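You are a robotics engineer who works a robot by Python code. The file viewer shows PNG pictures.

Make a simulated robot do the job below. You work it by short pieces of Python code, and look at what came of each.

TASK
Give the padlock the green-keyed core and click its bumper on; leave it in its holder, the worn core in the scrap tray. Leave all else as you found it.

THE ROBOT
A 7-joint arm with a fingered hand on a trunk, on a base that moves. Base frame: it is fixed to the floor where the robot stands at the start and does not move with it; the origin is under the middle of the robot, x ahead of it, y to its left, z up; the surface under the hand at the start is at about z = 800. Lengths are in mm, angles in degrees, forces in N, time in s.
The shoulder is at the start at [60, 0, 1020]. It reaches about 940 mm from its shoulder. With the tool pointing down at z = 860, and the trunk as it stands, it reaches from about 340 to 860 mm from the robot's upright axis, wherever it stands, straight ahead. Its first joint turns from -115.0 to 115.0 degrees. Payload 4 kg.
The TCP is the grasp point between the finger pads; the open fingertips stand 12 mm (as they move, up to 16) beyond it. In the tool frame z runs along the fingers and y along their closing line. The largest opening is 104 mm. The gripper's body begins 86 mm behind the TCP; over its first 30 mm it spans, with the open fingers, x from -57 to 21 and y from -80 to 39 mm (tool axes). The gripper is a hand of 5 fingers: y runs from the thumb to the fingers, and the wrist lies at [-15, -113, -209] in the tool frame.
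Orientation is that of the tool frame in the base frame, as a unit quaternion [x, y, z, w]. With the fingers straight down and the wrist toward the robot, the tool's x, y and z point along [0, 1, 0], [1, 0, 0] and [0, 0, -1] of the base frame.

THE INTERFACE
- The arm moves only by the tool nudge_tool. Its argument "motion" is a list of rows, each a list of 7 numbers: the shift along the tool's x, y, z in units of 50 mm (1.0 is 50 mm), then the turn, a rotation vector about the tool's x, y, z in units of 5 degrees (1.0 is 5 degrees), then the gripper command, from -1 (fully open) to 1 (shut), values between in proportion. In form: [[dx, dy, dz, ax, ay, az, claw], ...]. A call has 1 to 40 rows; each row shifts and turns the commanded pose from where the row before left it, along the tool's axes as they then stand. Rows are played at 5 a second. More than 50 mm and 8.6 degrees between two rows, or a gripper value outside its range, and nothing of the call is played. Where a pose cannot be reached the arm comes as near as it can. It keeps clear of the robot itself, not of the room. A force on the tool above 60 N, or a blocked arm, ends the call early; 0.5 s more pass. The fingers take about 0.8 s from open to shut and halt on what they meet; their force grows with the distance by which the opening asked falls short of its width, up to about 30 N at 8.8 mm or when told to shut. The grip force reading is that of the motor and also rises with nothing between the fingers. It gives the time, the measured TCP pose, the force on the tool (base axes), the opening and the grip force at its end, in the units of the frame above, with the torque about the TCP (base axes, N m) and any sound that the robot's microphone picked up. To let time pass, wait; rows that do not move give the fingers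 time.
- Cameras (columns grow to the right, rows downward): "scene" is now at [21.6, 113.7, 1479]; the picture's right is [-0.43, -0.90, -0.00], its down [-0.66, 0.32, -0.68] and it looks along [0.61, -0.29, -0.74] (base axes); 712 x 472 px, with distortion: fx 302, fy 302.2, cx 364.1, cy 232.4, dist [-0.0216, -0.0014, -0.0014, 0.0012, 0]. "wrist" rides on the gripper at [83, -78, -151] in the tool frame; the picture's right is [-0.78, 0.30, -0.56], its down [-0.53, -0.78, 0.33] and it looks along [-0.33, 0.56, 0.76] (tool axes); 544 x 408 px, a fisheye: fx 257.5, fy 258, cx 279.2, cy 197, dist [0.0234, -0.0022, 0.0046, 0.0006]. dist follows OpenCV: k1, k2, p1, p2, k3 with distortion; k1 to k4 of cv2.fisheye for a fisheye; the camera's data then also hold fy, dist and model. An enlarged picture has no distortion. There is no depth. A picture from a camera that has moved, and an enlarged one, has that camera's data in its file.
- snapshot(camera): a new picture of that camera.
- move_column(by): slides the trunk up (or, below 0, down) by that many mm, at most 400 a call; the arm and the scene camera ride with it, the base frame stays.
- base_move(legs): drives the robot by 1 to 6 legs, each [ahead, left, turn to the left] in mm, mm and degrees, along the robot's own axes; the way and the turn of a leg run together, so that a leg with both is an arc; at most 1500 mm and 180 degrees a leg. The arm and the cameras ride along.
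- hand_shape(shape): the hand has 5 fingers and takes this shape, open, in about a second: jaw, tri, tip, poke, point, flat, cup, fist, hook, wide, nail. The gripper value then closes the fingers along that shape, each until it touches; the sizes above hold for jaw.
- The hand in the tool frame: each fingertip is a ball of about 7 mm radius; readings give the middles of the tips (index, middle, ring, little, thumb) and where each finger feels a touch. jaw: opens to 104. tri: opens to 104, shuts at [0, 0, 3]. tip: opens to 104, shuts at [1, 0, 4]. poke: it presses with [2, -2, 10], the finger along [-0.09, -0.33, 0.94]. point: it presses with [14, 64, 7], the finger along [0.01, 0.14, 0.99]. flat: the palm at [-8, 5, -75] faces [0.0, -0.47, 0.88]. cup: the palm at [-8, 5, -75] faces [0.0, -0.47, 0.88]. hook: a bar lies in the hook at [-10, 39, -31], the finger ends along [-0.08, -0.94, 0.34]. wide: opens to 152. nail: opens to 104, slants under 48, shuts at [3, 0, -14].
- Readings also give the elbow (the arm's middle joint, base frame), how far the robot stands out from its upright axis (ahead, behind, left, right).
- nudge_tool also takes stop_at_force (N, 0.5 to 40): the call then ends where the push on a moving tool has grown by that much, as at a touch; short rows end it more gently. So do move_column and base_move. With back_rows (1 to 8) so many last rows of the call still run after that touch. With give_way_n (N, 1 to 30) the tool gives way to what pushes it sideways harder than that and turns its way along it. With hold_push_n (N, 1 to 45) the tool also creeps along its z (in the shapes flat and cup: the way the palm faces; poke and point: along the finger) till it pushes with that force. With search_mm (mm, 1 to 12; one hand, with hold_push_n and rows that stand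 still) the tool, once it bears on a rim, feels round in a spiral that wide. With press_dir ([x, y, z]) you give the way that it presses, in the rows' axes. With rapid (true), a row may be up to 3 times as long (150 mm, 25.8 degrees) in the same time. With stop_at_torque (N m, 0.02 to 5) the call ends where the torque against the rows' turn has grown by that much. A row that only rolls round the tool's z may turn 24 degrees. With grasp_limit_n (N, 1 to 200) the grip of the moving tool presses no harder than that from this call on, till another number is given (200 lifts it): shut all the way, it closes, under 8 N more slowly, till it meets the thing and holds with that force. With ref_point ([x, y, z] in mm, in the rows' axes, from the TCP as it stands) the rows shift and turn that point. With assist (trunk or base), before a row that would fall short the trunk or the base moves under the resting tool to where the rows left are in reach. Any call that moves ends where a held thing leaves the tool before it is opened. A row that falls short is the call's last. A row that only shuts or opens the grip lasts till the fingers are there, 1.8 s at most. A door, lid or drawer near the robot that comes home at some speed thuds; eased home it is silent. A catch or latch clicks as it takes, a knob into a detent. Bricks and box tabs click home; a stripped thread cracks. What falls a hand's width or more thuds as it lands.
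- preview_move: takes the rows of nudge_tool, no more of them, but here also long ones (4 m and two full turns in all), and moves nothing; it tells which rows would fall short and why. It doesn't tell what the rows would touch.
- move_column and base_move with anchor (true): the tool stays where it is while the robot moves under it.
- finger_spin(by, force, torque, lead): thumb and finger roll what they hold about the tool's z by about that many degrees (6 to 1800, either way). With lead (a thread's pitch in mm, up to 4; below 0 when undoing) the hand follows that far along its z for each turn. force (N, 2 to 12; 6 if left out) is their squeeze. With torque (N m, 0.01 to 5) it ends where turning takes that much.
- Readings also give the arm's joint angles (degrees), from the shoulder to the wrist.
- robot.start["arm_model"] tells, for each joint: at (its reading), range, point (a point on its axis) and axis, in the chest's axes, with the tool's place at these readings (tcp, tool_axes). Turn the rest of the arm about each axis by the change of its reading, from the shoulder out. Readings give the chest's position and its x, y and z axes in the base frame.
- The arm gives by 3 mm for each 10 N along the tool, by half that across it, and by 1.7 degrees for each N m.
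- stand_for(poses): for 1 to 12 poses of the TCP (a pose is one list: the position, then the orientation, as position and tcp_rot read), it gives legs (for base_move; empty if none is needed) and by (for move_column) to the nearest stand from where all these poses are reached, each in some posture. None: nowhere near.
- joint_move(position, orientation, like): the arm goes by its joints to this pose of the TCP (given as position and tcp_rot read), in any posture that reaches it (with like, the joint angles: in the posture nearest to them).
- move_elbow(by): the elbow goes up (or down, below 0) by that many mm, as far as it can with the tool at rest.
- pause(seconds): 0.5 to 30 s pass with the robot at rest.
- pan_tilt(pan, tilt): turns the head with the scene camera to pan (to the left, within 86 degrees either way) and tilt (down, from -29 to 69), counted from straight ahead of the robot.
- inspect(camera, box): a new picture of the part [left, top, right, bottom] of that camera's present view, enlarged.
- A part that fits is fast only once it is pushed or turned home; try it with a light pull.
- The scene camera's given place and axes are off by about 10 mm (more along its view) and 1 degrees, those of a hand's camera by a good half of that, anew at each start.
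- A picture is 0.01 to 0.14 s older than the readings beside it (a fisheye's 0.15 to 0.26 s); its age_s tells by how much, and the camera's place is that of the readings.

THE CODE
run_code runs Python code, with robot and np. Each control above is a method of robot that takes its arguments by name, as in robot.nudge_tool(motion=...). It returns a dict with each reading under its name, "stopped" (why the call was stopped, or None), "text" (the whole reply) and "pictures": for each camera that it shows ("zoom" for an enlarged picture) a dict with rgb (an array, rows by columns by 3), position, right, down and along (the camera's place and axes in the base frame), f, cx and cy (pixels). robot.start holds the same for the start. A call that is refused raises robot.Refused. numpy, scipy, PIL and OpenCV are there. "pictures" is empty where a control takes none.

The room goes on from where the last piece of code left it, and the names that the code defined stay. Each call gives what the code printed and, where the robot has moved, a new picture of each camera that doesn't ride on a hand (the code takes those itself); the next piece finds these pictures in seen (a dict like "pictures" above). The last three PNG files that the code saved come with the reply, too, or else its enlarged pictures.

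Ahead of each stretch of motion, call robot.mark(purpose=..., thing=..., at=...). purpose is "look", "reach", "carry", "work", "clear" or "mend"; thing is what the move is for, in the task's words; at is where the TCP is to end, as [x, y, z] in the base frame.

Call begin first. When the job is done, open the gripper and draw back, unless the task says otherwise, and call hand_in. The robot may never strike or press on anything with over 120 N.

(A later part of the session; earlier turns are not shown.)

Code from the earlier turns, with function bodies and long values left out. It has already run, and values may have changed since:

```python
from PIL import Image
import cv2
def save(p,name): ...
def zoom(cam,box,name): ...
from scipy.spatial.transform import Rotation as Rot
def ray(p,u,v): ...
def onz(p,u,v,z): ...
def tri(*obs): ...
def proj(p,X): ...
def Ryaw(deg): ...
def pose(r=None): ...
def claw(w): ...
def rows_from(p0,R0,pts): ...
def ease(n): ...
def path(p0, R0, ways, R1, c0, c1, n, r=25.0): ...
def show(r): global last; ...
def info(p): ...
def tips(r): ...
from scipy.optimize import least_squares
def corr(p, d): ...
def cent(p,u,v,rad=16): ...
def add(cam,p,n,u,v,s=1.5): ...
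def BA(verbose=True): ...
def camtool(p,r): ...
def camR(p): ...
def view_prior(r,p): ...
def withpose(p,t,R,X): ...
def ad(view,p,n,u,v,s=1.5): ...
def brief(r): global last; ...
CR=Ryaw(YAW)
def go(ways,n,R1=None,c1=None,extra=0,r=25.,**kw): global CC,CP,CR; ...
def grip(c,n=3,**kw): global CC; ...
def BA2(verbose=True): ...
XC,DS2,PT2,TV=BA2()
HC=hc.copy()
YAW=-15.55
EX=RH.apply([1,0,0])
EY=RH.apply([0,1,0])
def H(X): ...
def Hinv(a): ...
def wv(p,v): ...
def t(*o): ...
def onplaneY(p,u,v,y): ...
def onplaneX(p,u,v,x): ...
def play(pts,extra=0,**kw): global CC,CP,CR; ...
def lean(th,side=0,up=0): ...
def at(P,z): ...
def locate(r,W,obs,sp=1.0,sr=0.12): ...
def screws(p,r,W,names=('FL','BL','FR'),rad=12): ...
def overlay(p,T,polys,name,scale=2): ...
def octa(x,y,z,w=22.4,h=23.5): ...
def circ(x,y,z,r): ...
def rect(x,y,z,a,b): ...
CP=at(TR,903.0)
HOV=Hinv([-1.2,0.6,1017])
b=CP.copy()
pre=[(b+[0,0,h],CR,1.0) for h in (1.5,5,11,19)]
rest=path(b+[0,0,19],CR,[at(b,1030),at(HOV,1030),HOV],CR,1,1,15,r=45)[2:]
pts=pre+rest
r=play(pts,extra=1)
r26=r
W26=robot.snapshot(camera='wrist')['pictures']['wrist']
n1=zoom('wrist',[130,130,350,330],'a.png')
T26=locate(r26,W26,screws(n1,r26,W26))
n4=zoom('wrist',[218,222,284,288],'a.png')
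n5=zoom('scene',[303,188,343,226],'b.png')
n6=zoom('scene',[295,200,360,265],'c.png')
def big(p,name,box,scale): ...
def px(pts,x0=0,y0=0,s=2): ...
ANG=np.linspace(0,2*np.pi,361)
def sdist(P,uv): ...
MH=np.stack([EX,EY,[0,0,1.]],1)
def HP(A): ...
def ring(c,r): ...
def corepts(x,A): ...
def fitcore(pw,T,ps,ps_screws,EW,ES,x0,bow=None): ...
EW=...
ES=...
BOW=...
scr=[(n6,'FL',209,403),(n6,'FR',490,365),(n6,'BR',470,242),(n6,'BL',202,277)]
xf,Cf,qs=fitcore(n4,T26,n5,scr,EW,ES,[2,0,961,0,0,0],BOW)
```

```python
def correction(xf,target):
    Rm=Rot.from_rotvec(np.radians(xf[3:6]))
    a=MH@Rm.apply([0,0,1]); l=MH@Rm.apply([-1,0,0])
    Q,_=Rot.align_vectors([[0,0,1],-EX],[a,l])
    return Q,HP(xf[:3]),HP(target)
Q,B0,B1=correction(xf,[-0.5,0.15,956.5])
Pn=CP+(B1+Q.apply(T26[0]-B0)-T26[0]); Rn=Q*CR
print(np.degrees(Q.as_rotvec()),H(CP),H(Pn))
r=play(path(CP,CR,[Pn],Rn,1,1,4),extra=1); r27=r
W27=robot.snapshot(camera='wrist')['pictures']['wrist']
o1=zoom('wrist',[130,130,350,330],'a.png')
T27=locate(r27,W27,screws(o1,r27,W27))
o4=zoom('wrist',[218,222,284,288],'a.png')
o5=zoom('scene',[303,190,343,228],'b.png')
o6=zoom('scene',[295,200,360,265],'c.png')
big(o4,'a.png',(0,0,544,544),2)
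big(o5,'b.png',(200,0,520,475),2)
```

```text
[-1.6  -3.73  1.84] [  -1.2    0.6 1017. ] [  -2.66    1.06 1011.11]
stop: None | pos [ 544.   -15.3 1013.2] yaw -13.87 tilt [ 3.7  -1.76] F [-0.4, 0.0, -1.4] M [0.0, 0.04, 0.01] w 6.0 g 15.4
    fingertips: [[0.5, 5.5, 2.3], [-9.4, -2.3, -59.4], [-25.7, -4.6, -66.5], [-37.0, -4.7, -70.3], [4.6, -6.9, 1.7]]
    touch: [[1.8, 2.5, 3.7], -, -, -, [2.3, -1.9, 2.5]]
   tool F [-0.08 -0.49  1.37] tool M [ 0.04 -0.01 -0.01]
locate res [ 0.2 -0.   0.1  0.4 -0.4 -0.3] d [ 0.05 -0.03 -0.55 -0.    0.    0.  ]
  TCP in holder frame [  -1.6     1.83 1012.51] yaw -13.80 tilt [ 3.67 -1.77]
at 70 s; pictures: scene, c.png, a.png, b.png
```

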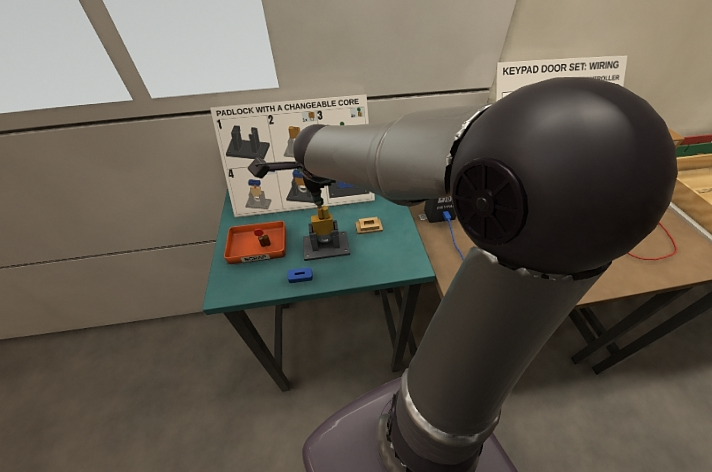

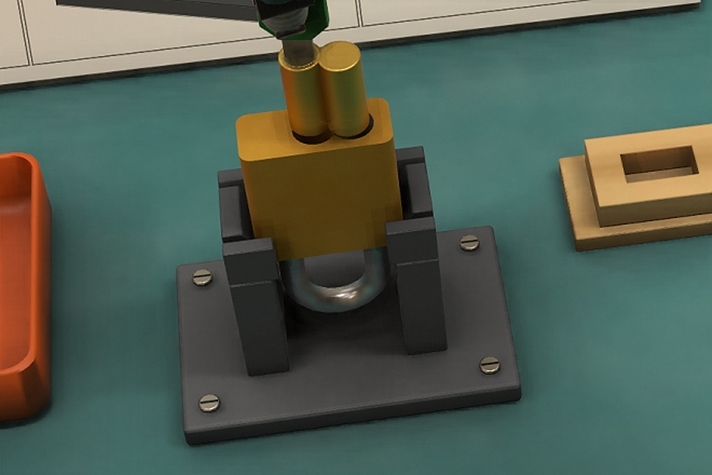

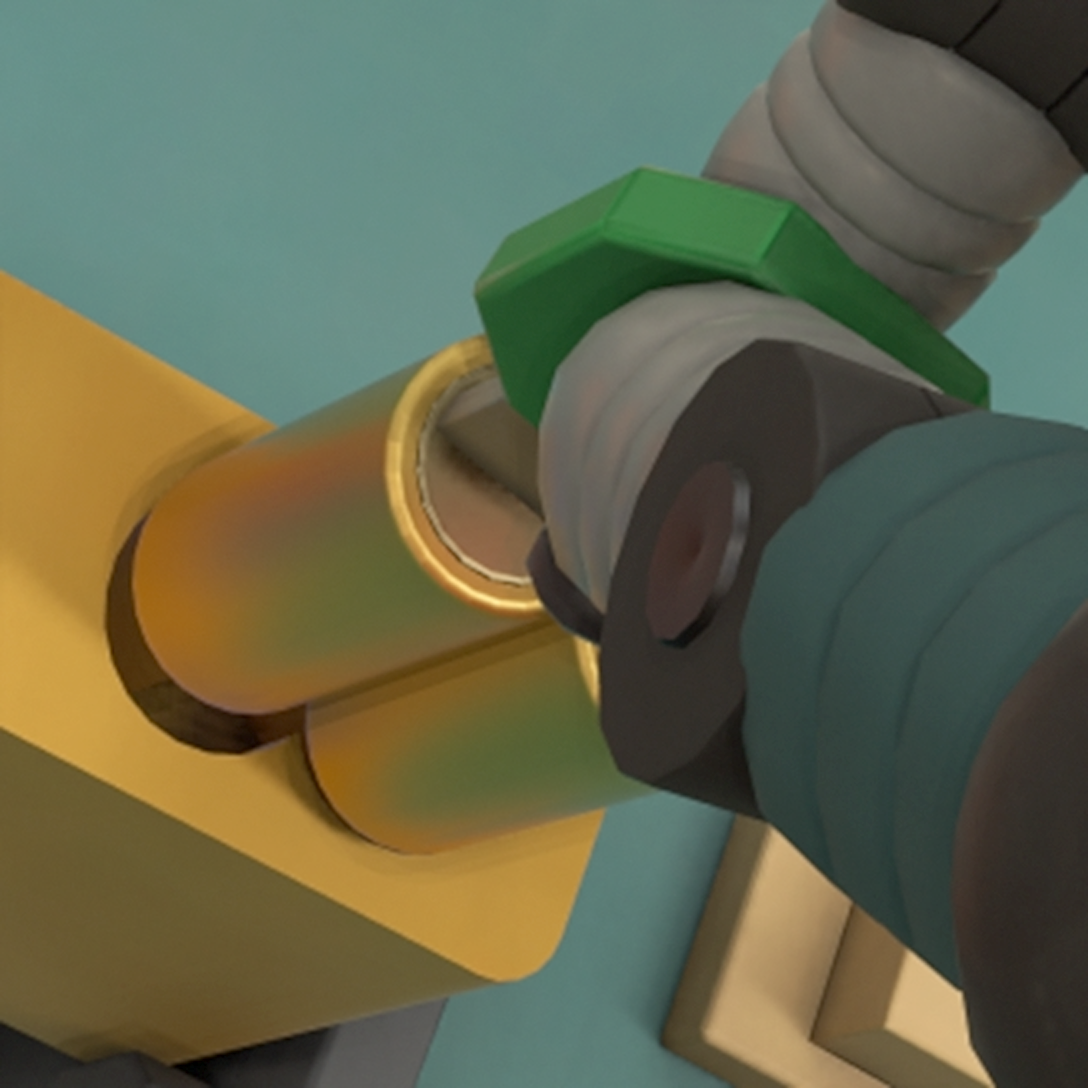

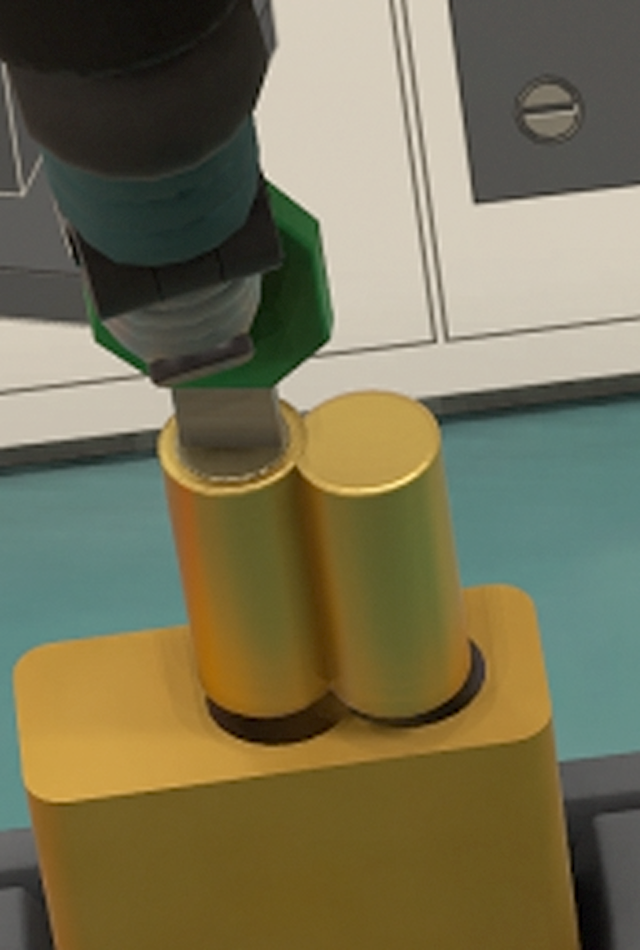

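```python
rr=robot.inspect(camera='wrist',box=[218,222,284,288]); o4b=rr['pictures']['zoom']
print(np.abs(cv2.GaussianBlur(o4b['rgb'].astype(float)-o4['rgb'],(0,0),2)).max(), rr['text'])
EW=dict(t1=px([(445,350),(405,392),(386,460),(397,525),(440,582),(495,612),(535,615)]),
        b1=px([(185,475),(145,520),(132,580),(148,645),(195,698),(255,716)]),
        b2=px([(306,735),(320,790),(362,838),(415,854)]),
        t2=px([(574,650),(590,700)]),
        h1=px([(125,545),(107,600),(115,665),(160,727),(225,753)]))
ES=dict(t1=px([(159,448),(172,478),(222,495),(272,485)],200),
        t2=px([(302,418),(332,398),(372,391),(418,402),(442,435),(418,477),(365,495),(320,484)],200),
        b1=px([(199,680),(220,708),(260,718),(305,708)],200), b2=px([(350,709),(395,720),(440,708),(470,670)],200),
        h1=px([(206,700),(228,733),(275,745),(325,731)],200), h2=px([(415,726),(465,707),(486,670),(474,640)],200))
BOW=[((2,1,-1),px([605,238])),((1,2,-1),px([758,275])),((2,-1,-1),px([476,295])),((2,1,1),px([638,168])),((1,2,1),px([793,205])),((2,-1,1),px([505,238])),((-1,2,1),px([988,377]))]
scr=[(o6,'FL',209,403),(o6,'FR',490,365),(o6,'BR',470,242),(o6,'BL',202,277)]
xf,Cf,qs=fitcore(o4,T27,o5,scr,EW,ES,[0,0,957,0,0,5],BOW)
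overlay(o4,T27,list(Cf.values()),'a.png'); overlay(qs,None,list(Cf.values()),'b.png')
```

```text
17.094800338129758 7.64 times; it has an f, cx and cy of its own
cost 25.31781101528363 max 2.4086693006182145
bottom of lobe1 [ -0.08   1.04 955.36] rot [ 1.01 -0.04  9.54] +- [0.14 0.17 0.31 0.3  0.19 0.45]
L,r,sp,hole x,y,r [30.04  6.97 12.47 -0.78 -0.01  7.38] bow [20.78 11.08  5.87  1.88]
core axis [ 0.05 -1.01 57.29] lobe1->lobe2 [-56.51  -9.49  -0.12]
at 70 s; pictures: a.png, b.png
```

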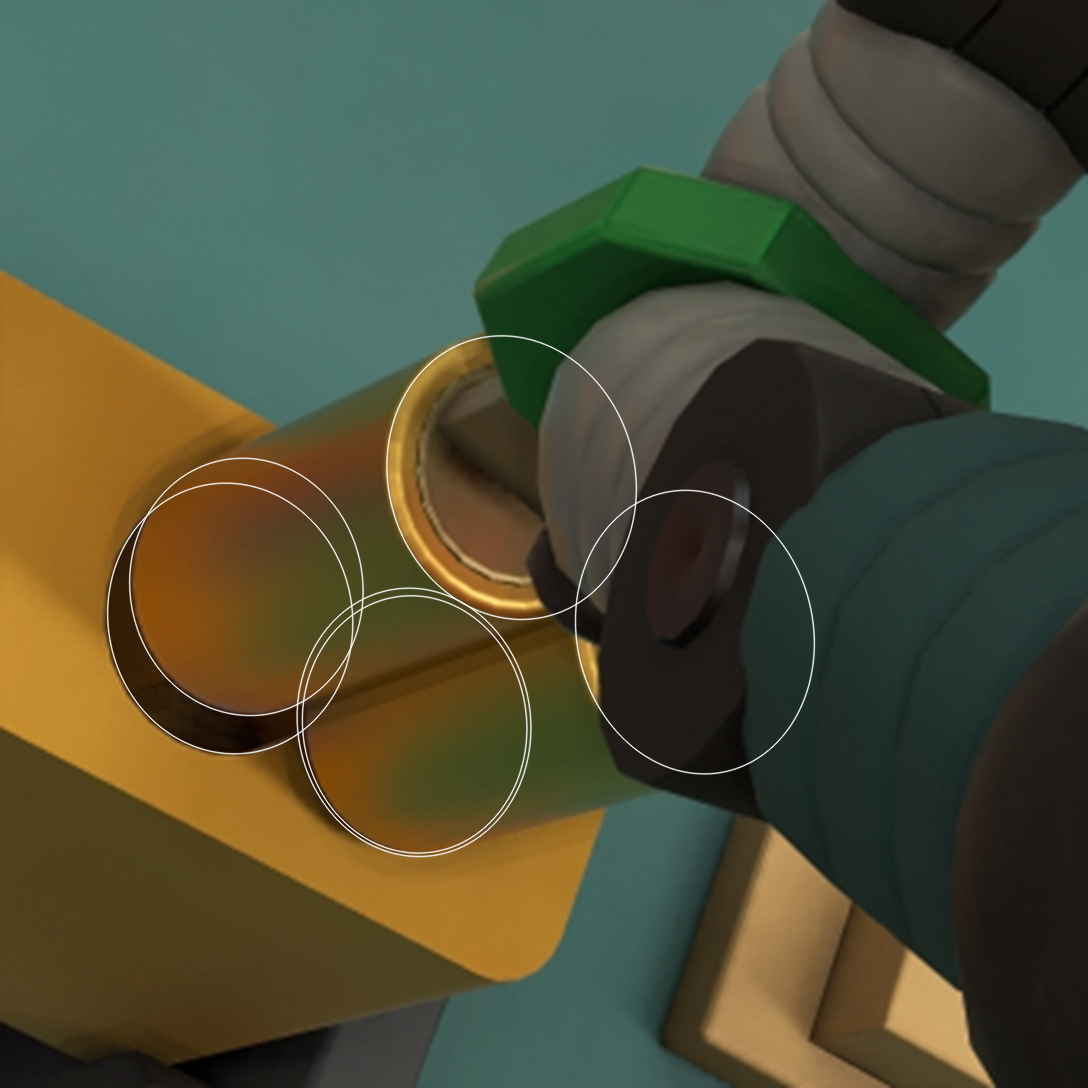

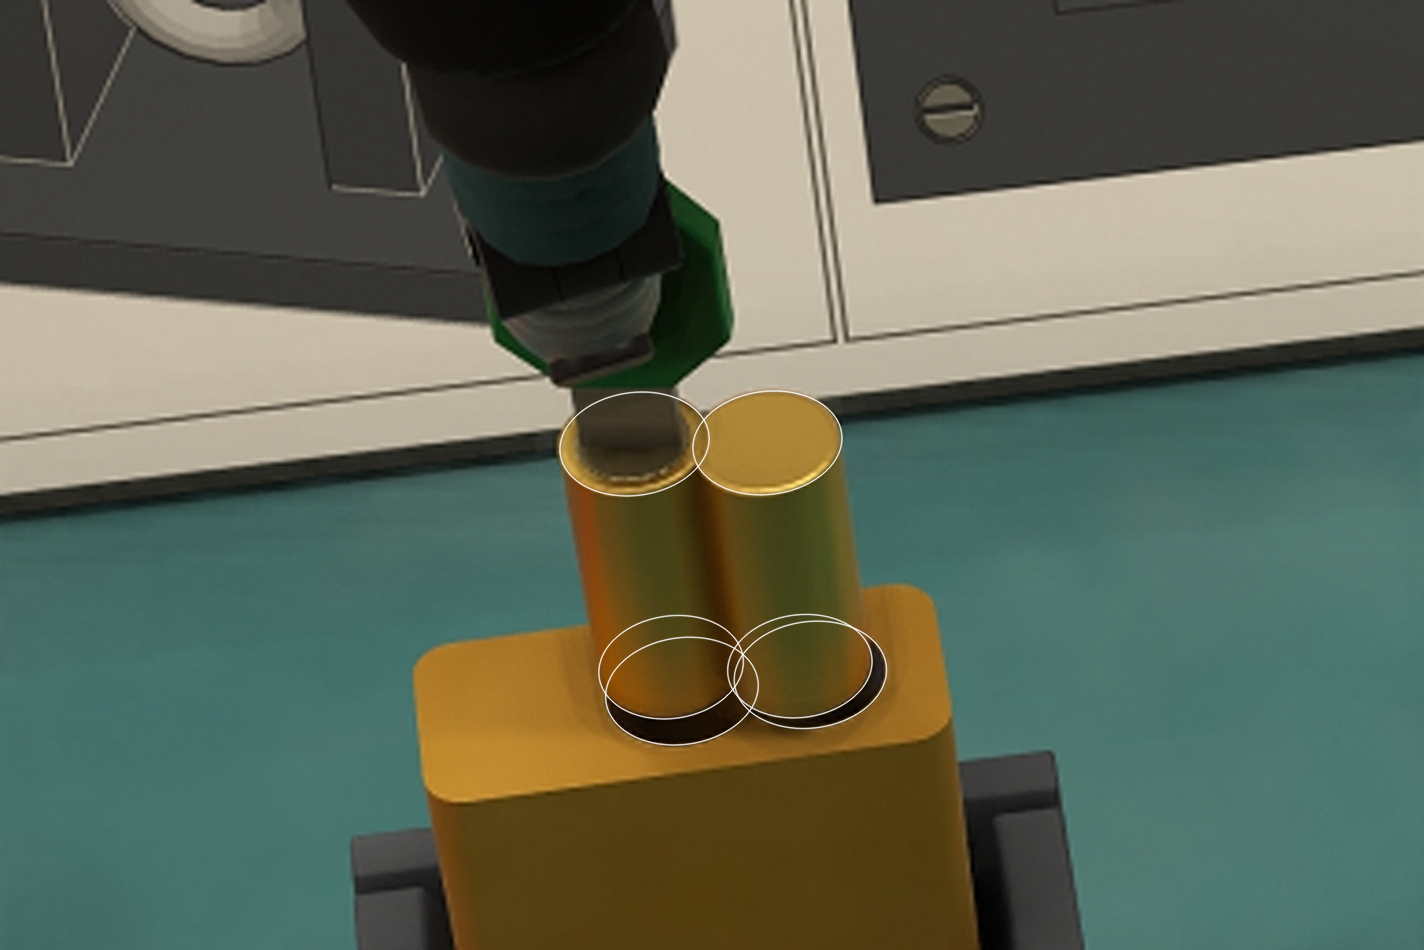

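```python
Q,B0,B1=correction(xf,[-0.75,0.0,954.8])
Pn=CP+(B1+Q.apply(T27[0]-B0)-T27[0]); Rn=Q*CR
print(np.degrees(Q.as_rotvec()),H(CP),H(Pn))
r=play(path(CP,CR,[Pn],Rn,1,1,4),extra=1); r28=r
W28=robot.snapshot(camera='wrist')['pictures']['wrist']
o1=zoom('wrist',[130,130,350,330],'a.png')
T28=locate(r28,W28,screws(o1,r28,W28))
o4=zoom('wrist',[218,222,284,288],'a.png')
o5=zoom('scene',[303,190,343,228],'b.png')
o6=zoom('scene',[295,200,360,265],'c.png')
big(o4,'a.png',(0,0,544,544),2)
big(o5,'b.png',(200,0,520,475),2)
```

```text
[0.24 0.98 9.54] [  -2.66    1.06 1011.11] [  -3.06    1.26 1010.53]
stop: None | pos [ 542.9  -14.9 1011.3] yaw -4.37 tilt [ 2.9 -0.6] F [0.0, -0.6, -1.4] M [0.0, 0.0, 0.02] w 5.5 g 15.9
    fingertips: [[0.5, 5.5, 2.3], [-9.4, -2.3, -59.4], [-25.7, -4.6, -66.5], [-37.0, -4.7, -70.3], [2.7, -7.3, 2.1]]
    touch: [[2.1, 1.8, 2.7], -, -, -, [2.7, -1.5, 2.1]]
   tool F [-0.59 -0.03  1.4 ] tool M [-0.    0.   -0.02]
locate res [ 0.1 -0.3  0.3  0.3 -0.3  0. ] d [ 0.24 -0.22 -0.16 -0.01 -0.    0.03]
  TCP in holder frame [  -2.13    1.56 1011.13] yaw -4.38 tilt [ 2.9  -0.62]
at 71 s; pictures: scene, c.png, a.png, b.png
```

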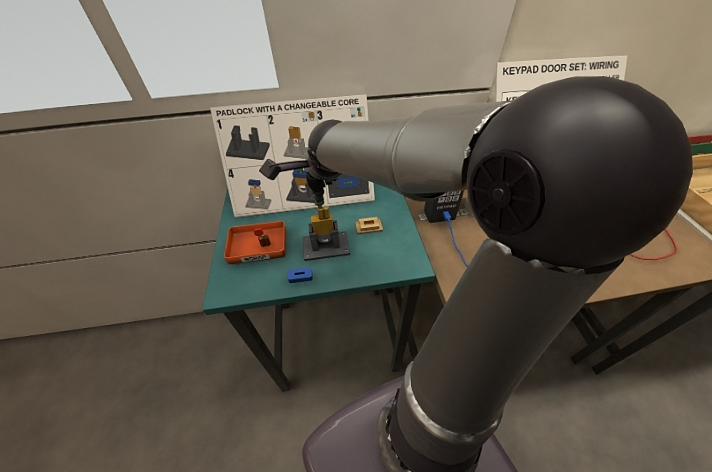

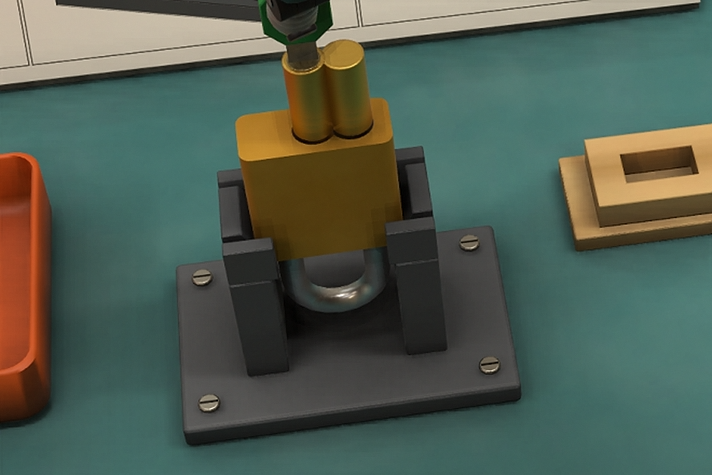

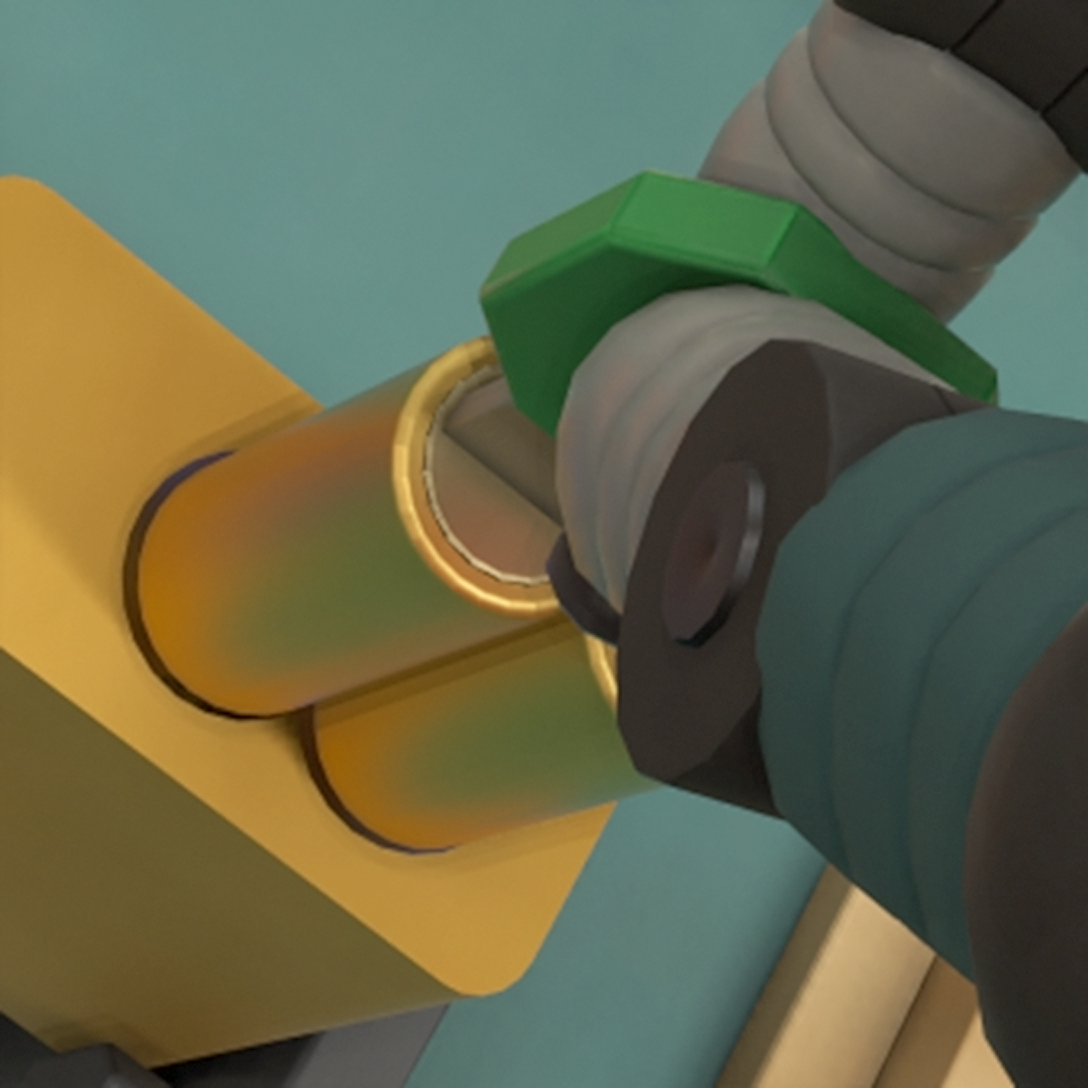

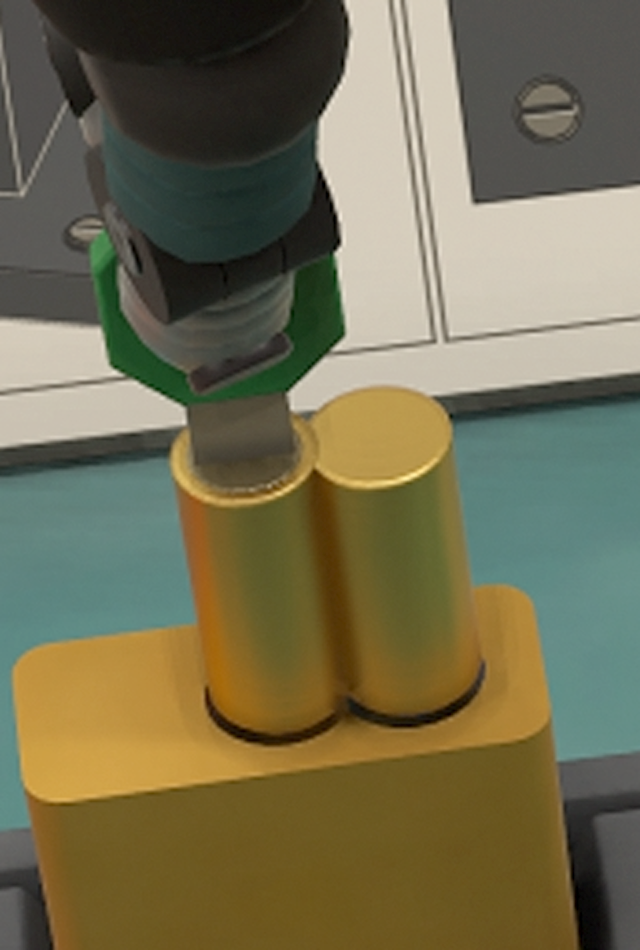

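```python
robot.mark(purpose='work',thing='green-keyed core',at=list(map(float,CP-[0,0,31])))
b=CP.copy()
r=play([(b-[0,0,h],CR,1.0) for h in (1,2.2,3.6,6,9,13,17,21,24.5,27.5,29.5,31,32.2,33.4)],stop_at_force=5); r29=r
W29=robot.snapshot(camera='wrist')['pictures']['wrist']
o1=zoom('wrist',[130,130,350,330],'a.png')
T29=locate(r29,W29,screws(o1,r29,W29))
o4=zoom('wrist',[215,200,315,300],'a.png')
o5=zoom('scene',[303,195,343,233],'b.png')
```

```text
stop: None | pos [543.6 -15.3 979.6] yaw -4.37 tilt [ 2.9  -0.44] F [0.3, 0.4, 2.5] M [0.01, 0.0, 0.0] w 4.5 g 15.6
    fingertips: [[0.5, 5.5, 2.3], [-9.4, -2.3, -59.4], [-25.7, -4.6, -66.5], [-37.0, -4.7, -70.3], [0.2, -7.9, 1.7]]
    touch: [[2.0, 1.4, 2.7], -, -, -, [0.8, -2.4, 2.3]]
   tool F [ 0.41  0.4  -2.48] tool M [0.   0.01 0.  ]
locate res [-0.1  0.   0.3  0.1 -0.2 -0.2] d [ 0.3   0.02 -0.15 -0.01  0.    0.01]
  TCP in holder frame [ -2.04   1.92 979.31] yaw -4.40 tilt [ 2.93 -0.45]
at 75 s; pictures: scene, a.png, b.png
```

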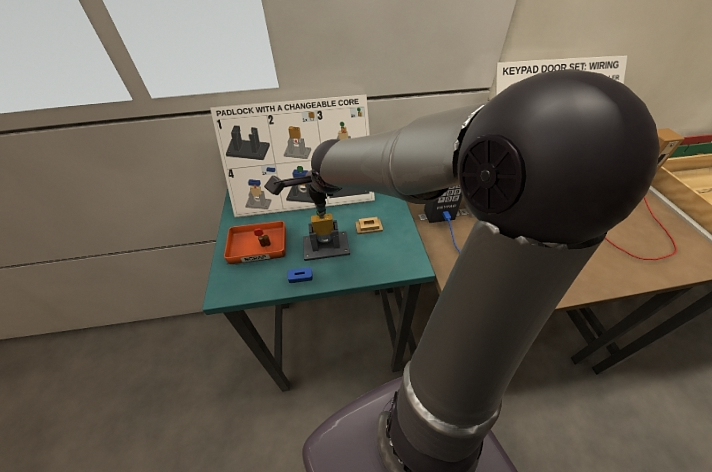

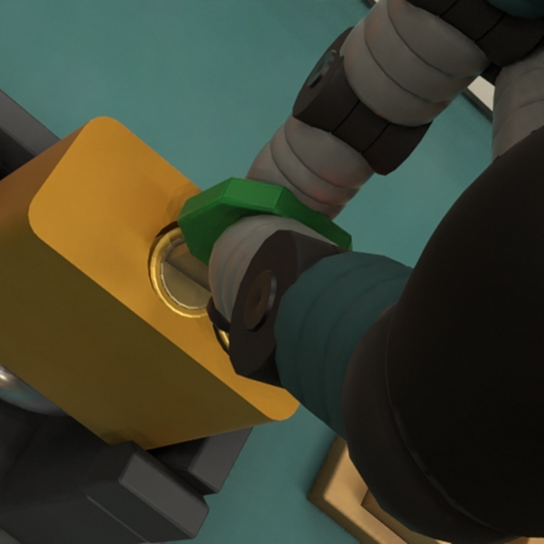

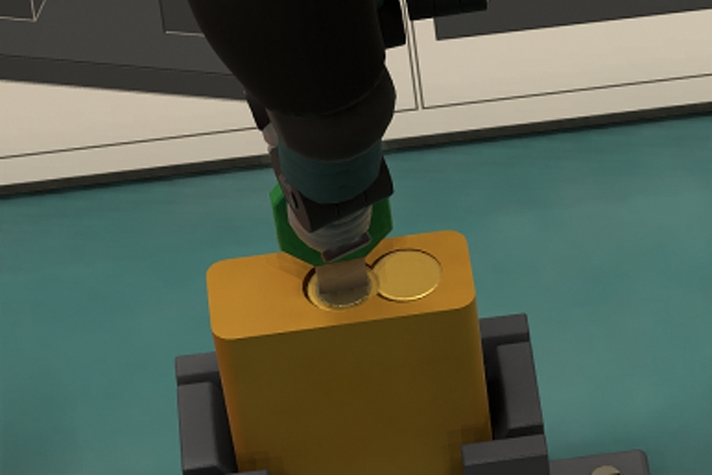

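```python
r=play([(CP-[0,0,1],CR,1.0),(CP-[0,0,2],CR,1.0)],extra=2); r30=r
o5=zoom('scene',[303,195,343,233],'b.png')
robot.mark(purpose='clear',thing='green-keyed core',at=list(map(float,at(CP,1012))))
b=CP.copy()
r=play([(b+[0,0,2],CR,claw(8)),(b+[0,0,3],CR,claw(20)),(b+[0,0,4],CR,claw(32))])
BH=Hinv([71,-87,0])
robot.mark(purpose='reach',thing='bumper',at=list(map(float,at(BH,855))))
pts=path(CP,CR,[at(CP,1015),at(BH,1010),at(BH,900)],Ryaw(YAW),claw(32),claw(32),14,r=60)
pts=[(p,R,claw(32+20*np.clip((i-7)/6,0,1))) for i,(p,R,c) in enumerate(pts)]
print(np.array([H(p[0]) for p in pts]))
r=play(pts)
r=robot.hand_shape(shape='tri'); brief(r); CC=-1; r31=r
W31=robot.snapshot(camera='wrist')['pictures']['wrist']; save(W31,'a.png')
q1=zoom('wrist',[170,100,370,300],'a.png')
q2=zoom('wrist',[190,205,290,305],'c.png')
```

```text
stop: None | pos [543.8 -15.4 979.4] yaw -4.37 tilt [ 2.9  -0.44] F [0.7, 0.0, 4.2] M [0.0, 0.02, 0.02] w 4.5 g 15.6
    mean force: [-0.23, 0.41, 3.23]
    fingertips: [[0.5, 5.5, 2.3], [-9.4, -2.3, -59.4], [-25.7, -4.6, -66.5], [-37.0, -4.7, -70.3], [0.2, -7.9, 1.7]]
    touch: [[2.4, 1.5, 2.6], -, -, -, [0.8, -2.8, 1.8]]
   tool F [ 0.38 -0.1  -3.24] tool M [ 0.02 -0.   -0.02]
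stop: None | pos [542.2 -14.3 981. ] yaw -4.37 tilt [ 2.9  -0.44] F [0.6, -0.3, -0.4] M [-0.01, 0.02, 0.0] w 33.1 g 0.1
    fingertips: [[-0.4, 22.8, 3.2], [-8.3, -3.7, -51.3], [-25.5, -5.1, -59.3], [-36.2, -7.6, -64.8], [0.4, -24.2, 2.1]]
   tool F [-0.25  0.6   0.43] tool M [ 0.02 -0.01 -0.  ]
[[  -3.06    1.26  982.01]
 [  -3.06    1.26  990.5 ]
 [  -1.44   -0.67 1003.54]
 [   9.02  -13.14 1010.84]
 [  22.94  -29.73 1012.74]
 [  38.52  -48.29 1011.87]
 [  54.23  -67.02 1005.09]
 [  66.12  -81.18  988.01]
 [  70.65  -86.59  964.96]
 [  71.    -87.    943.22]
 [  71.    -87.    925.04]
 [  71.    -87.    911.37]
 [  71.    -87.    902.88]
 [  71.    -87.    900.  ]]
stop: None | pos [478.9  81.8 901.7] yaw -15.69 tilt [ 0.05 -0.25] F [0.5, 0.0, 0.0] M [-0.05, 0.0, 0.02] w 50.7 g 0.0
    fingertips: [[-0.3, 31.4, 3.9], [-8.9, -3.8, -46.8], [-25.1, -6.9, -55.6], [-36.0, -9.0, -62.1], [-0.2, -34.2, 2.1]]
   tool F [0.14 0.48 0.  ] tool M [-0.01 -0.05 -0.02]
stop: None | pos [479.1  81.8 901.7] yaw -15.69 tilt [-0.02 -0.16] F [-0.7, 0.2, 0.3] M [0.0, -0.02, 0.0] w 100.1 g 0.1
    fingertips: [[9.3, 57.6, 3.7], [-9.3, 52.2, 3.8], [-25.1, -6.9, -55.6], [-36.0, -9.0, -62.1], [0.4, -58.5, 2.1]]
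at 81 s; pictures: scene, b.png, a.png, c.png
```

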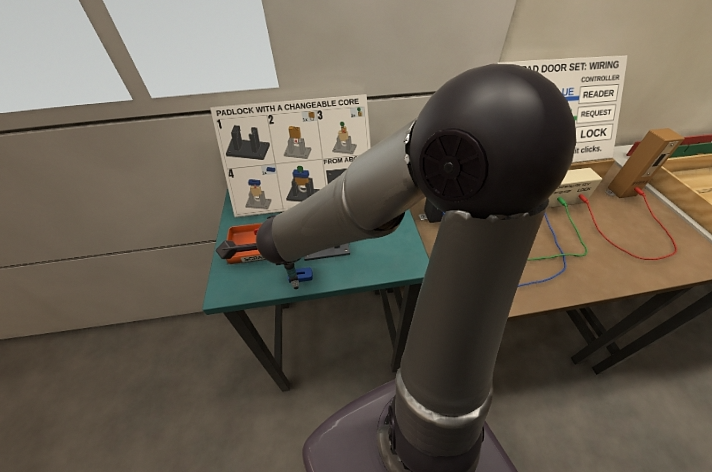

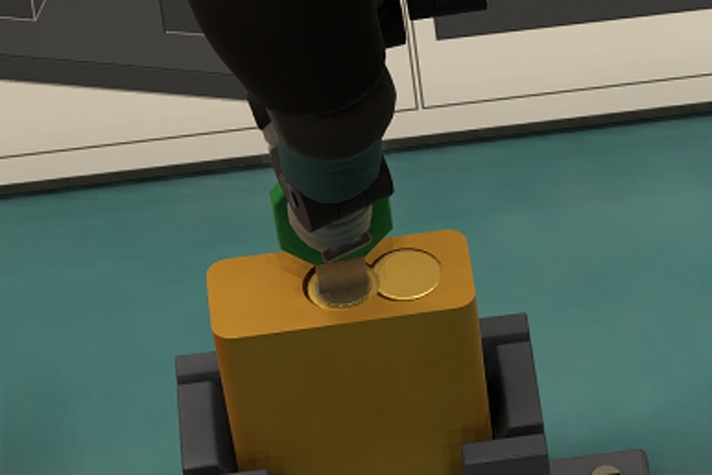

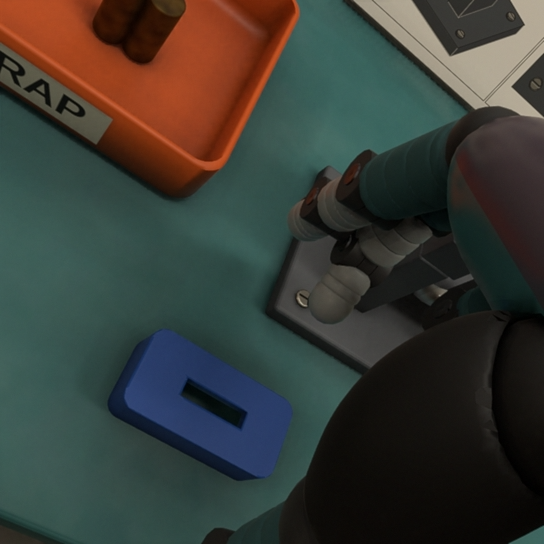

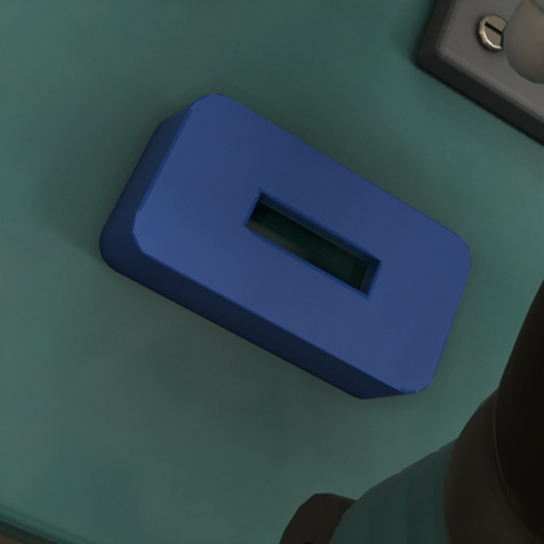

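```python
W31=robot.snapshot(camera='wrist')['pictures']['wrist']
q2=zoom('wrist',[190,205,290,305],'c.png')
T31=view_prior(r31,W31); print(H(T31[0]),H(CP))
qq=withpose(q2,*T31,XC)
for z in (858,859.2,860.5):
    S=np.array([H(onz(qq,*uv,z)) for uv in ((261,190),(381,262),(368,298),(245,226))])
    d=S[0]+S[3]-S[1]-S[2]
    print(z,S.mean(0),'len',np.linalg.norm(d)/2,'ang',np.degrees(np.arctan2(d[1],d[0])))
E=np.array([H(onz(qq,*uv,859.2)) for uv in ((235,100),(455,232),(150,257),(398,390))]); print(E)
print('FL screw',H(onz(qq,492,33,854.3)))
```

```text
[ 73.86 -86.46 901.3 ] [ 71. -87. 900.]
858 [ 70.87 -85.83 858.  ] len 24.932163081214107 ang 2.165260703516157
859.2 [ 71.34 -86.26 859.2 ] len 24.77651737045189 ang 2.1652607035161253
860.5 [ 71.85 -86.73 860.5 ] len 24.607901183792794 ang 2.16526070351612
[[  94.08  -71.07  859.2 ]
 [  47.37  -72.03  859.2 ]
 [  95.71 -100.33  859.2 ]
 [  48.11 -101.29  859.2 ]]
FL screw [ 51.09 -29.3  854.3 ]
at 81 s; pictures: c.png
```

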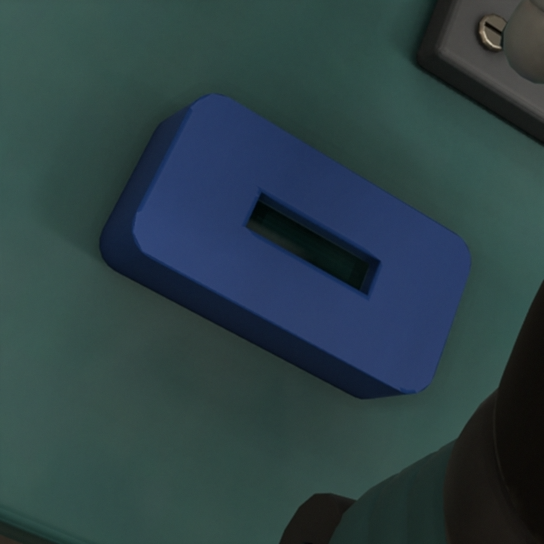

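```python
BG=Hinv([69.6,-88.3,854.8])
pts=path(CP,CR,[at(BG,880),BG],CR,-1,-1,7,r=15)
cs=[claw(w) for w in (70,50,44,44,44,44,44)]
pts=[(p,R,c) for (p,R,_),c in zip(pts,cs)]
r=play(pts,grasp_limit_n=25); r32=r
if r['stopped'] is None and r['force'][2]<3:
    r=play([(CP,CR,claw(32)),(CP,CR,1.0)],extra=2); r33=r
W33=robot.snapshot(camera='wrist')['pictures']['wrist']
q3=zoom('wrist',[130,100,350,330],'a.png')
q4=zoom('wrist',[225,160,335,290],'b.png')
```

```text
stop: None | pos [477.5  78.7 854.9] yaw -15.85 tilt [ 0.05 -0.25] F [0.1, 0.4, 0.0] M [0.0, 0.02, 0.0] w 44.1 g 0.0
    fingertips: [[9.1, 28.5, 4.6], [-8.5, 29.3, 3.3], [-25.1, -6.9, -55.6], [-36.7, -8.1, -62.5], [-0.3, -29.7, 2.4]]
   tool F [ 0.41 -0.01 -0.  ] tool M [ 0.02 -0.01 -0.  ]
stop: None | pos [477.5  78.8 854.9] yaw -15.85 tilt [ 0.05 -0.25] F [-0.5, -0.7, 0.6] M [0.01, -0.01, 0.04] w 24.7 g 25.2
    mean force: [-0.06, -0.09, 0.13]
    fingertips: [[9.2, 18.7, 3.3], [-8.1, 21.5, 3.5], [-25.1, -7.2, -62.9], [-35.5, -6.7, -68.8], [0.3, -18.2, 1.6]]
    touch: [[8.9, 14.3, 3.0], [-8.4, 16.2, 3.3], -, -, [-0.5, -12.6, 2.4]]
   tool F [-0.1  -0.03 -0.13] tool M [-0.01  0.01 -0.04]
at 85 s; pictures: scene, a.png, b.png
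```

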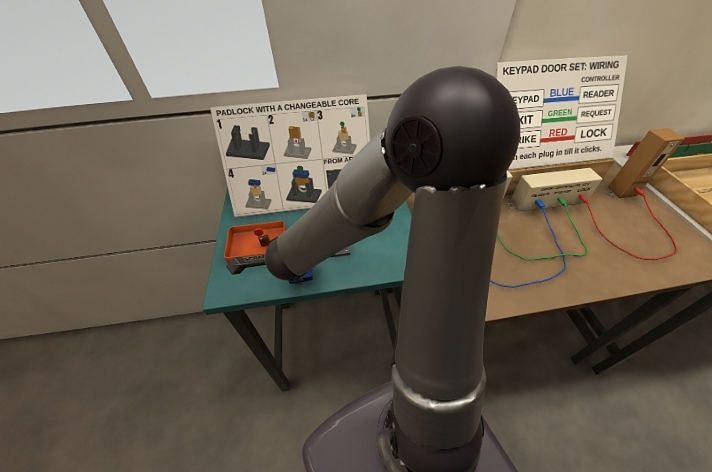

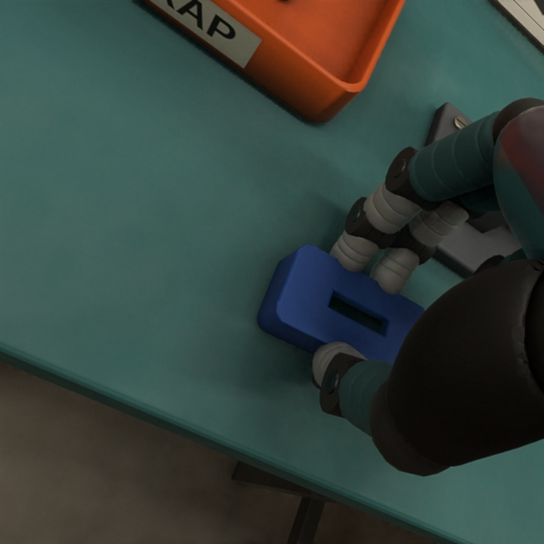

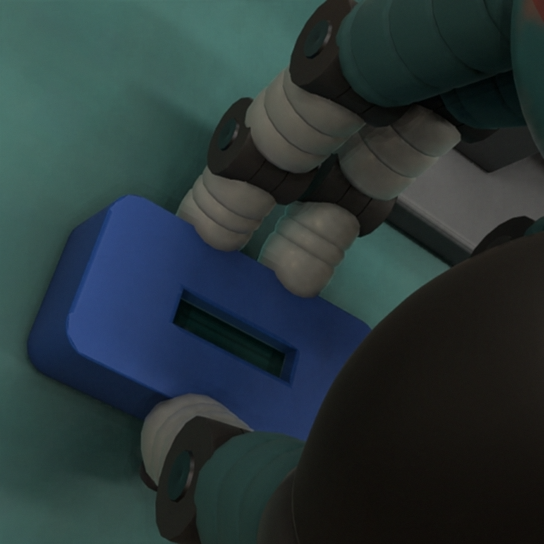

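```python
BHOV=Hinv([-1.5,-0.8,1007])
robot.mark(purpose='carry',thing='bumper',at=list(map(float,at(BHOV,954))))
pts=path(CP,CR,[at(CP,1020),at(BHOV,1020),BHOV],CR,1,1,16,r=55)
print(np.array([H(p[0]) for p in pts]))
r=play(pts,extra=1); r34=r
W34=robot.snapshot(camera='wrist')['pictures']['wrist']
e1=zoom('wrist',[130,130,350,330],'a.png')
T34=locate(r34,W34,screws(e1,r34,W34))
e2=zoom('wrist',[200,180,315,295],'a.png'); big(e2,'a.png',(0,0,544,544),2)
e3=zoom('scene',[300,183,346,228],'b.png'); big(e3,'b.png',(150,0,560,475),2)
e4=zoom('scene',[295,200,360,265],'c.png')
```

```text
[[  69.6   -88.3   857.35]
 [  69.6   -88.3   864.89]
 [  69.6   -88.3   877.14]
 [  69.6   -88.3   893.63]
 [  69.6   -88.3   913.72]
 [  69.6   -88.3   936.64]
 [  69.6   -88.3   961.51]
 [  67.73  -86.    987.09]
 [  59.23  -75.53 1008.7 ]
 [  45.    -58.03 1018.53]
 [  30.61  -40.31 1019.98]
 [  17.94  -24.72 1019.58]
 [   7.57  -11.96 1018.42]
 [   0.04   -2.7  1015.9 ]
 [  -1.5    -0.8  1009.55]
 [  -1.5    -0.8  1007.  ]]
stop: None | pos [ 540.4  -13.1 1006.9] yaw -15.85 tilt [ 0.05 -0.25] F [-0.8, -0.3, 0.7] M [0.0, 0.03, 0.03] w 24.7 g 25.2
    fingertips: [[8.5, 19.7, 4.7], [-7.3, 20.9, 3.2], [-25.0, -4.8, -65.3], [-37.0, -4.8, -71.0], [1.9, -17.7, 2.3]]
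    touch: [[8.9, 15.8, 3.5], [-7.8, 15.9, 2.5], -, -, [1.9, -13.4, 1.8]]
   tool F [-0.51 -0.69 -0.7 ] tool M [ 0.03 -0.01 -0.03]
locate res [-0.3  0.   0.2 -0.5  0.4  0.3] d [ 0.44 -0.34  0.72 -0.02 -0.01  0.01]
  TCP in holder frame [  -0.69   -1.4  1007.76] yaw -15.80 tilt [-0.01 -0.28]
at 89 s; pictures: scene, a.png, b.png, c.png
```

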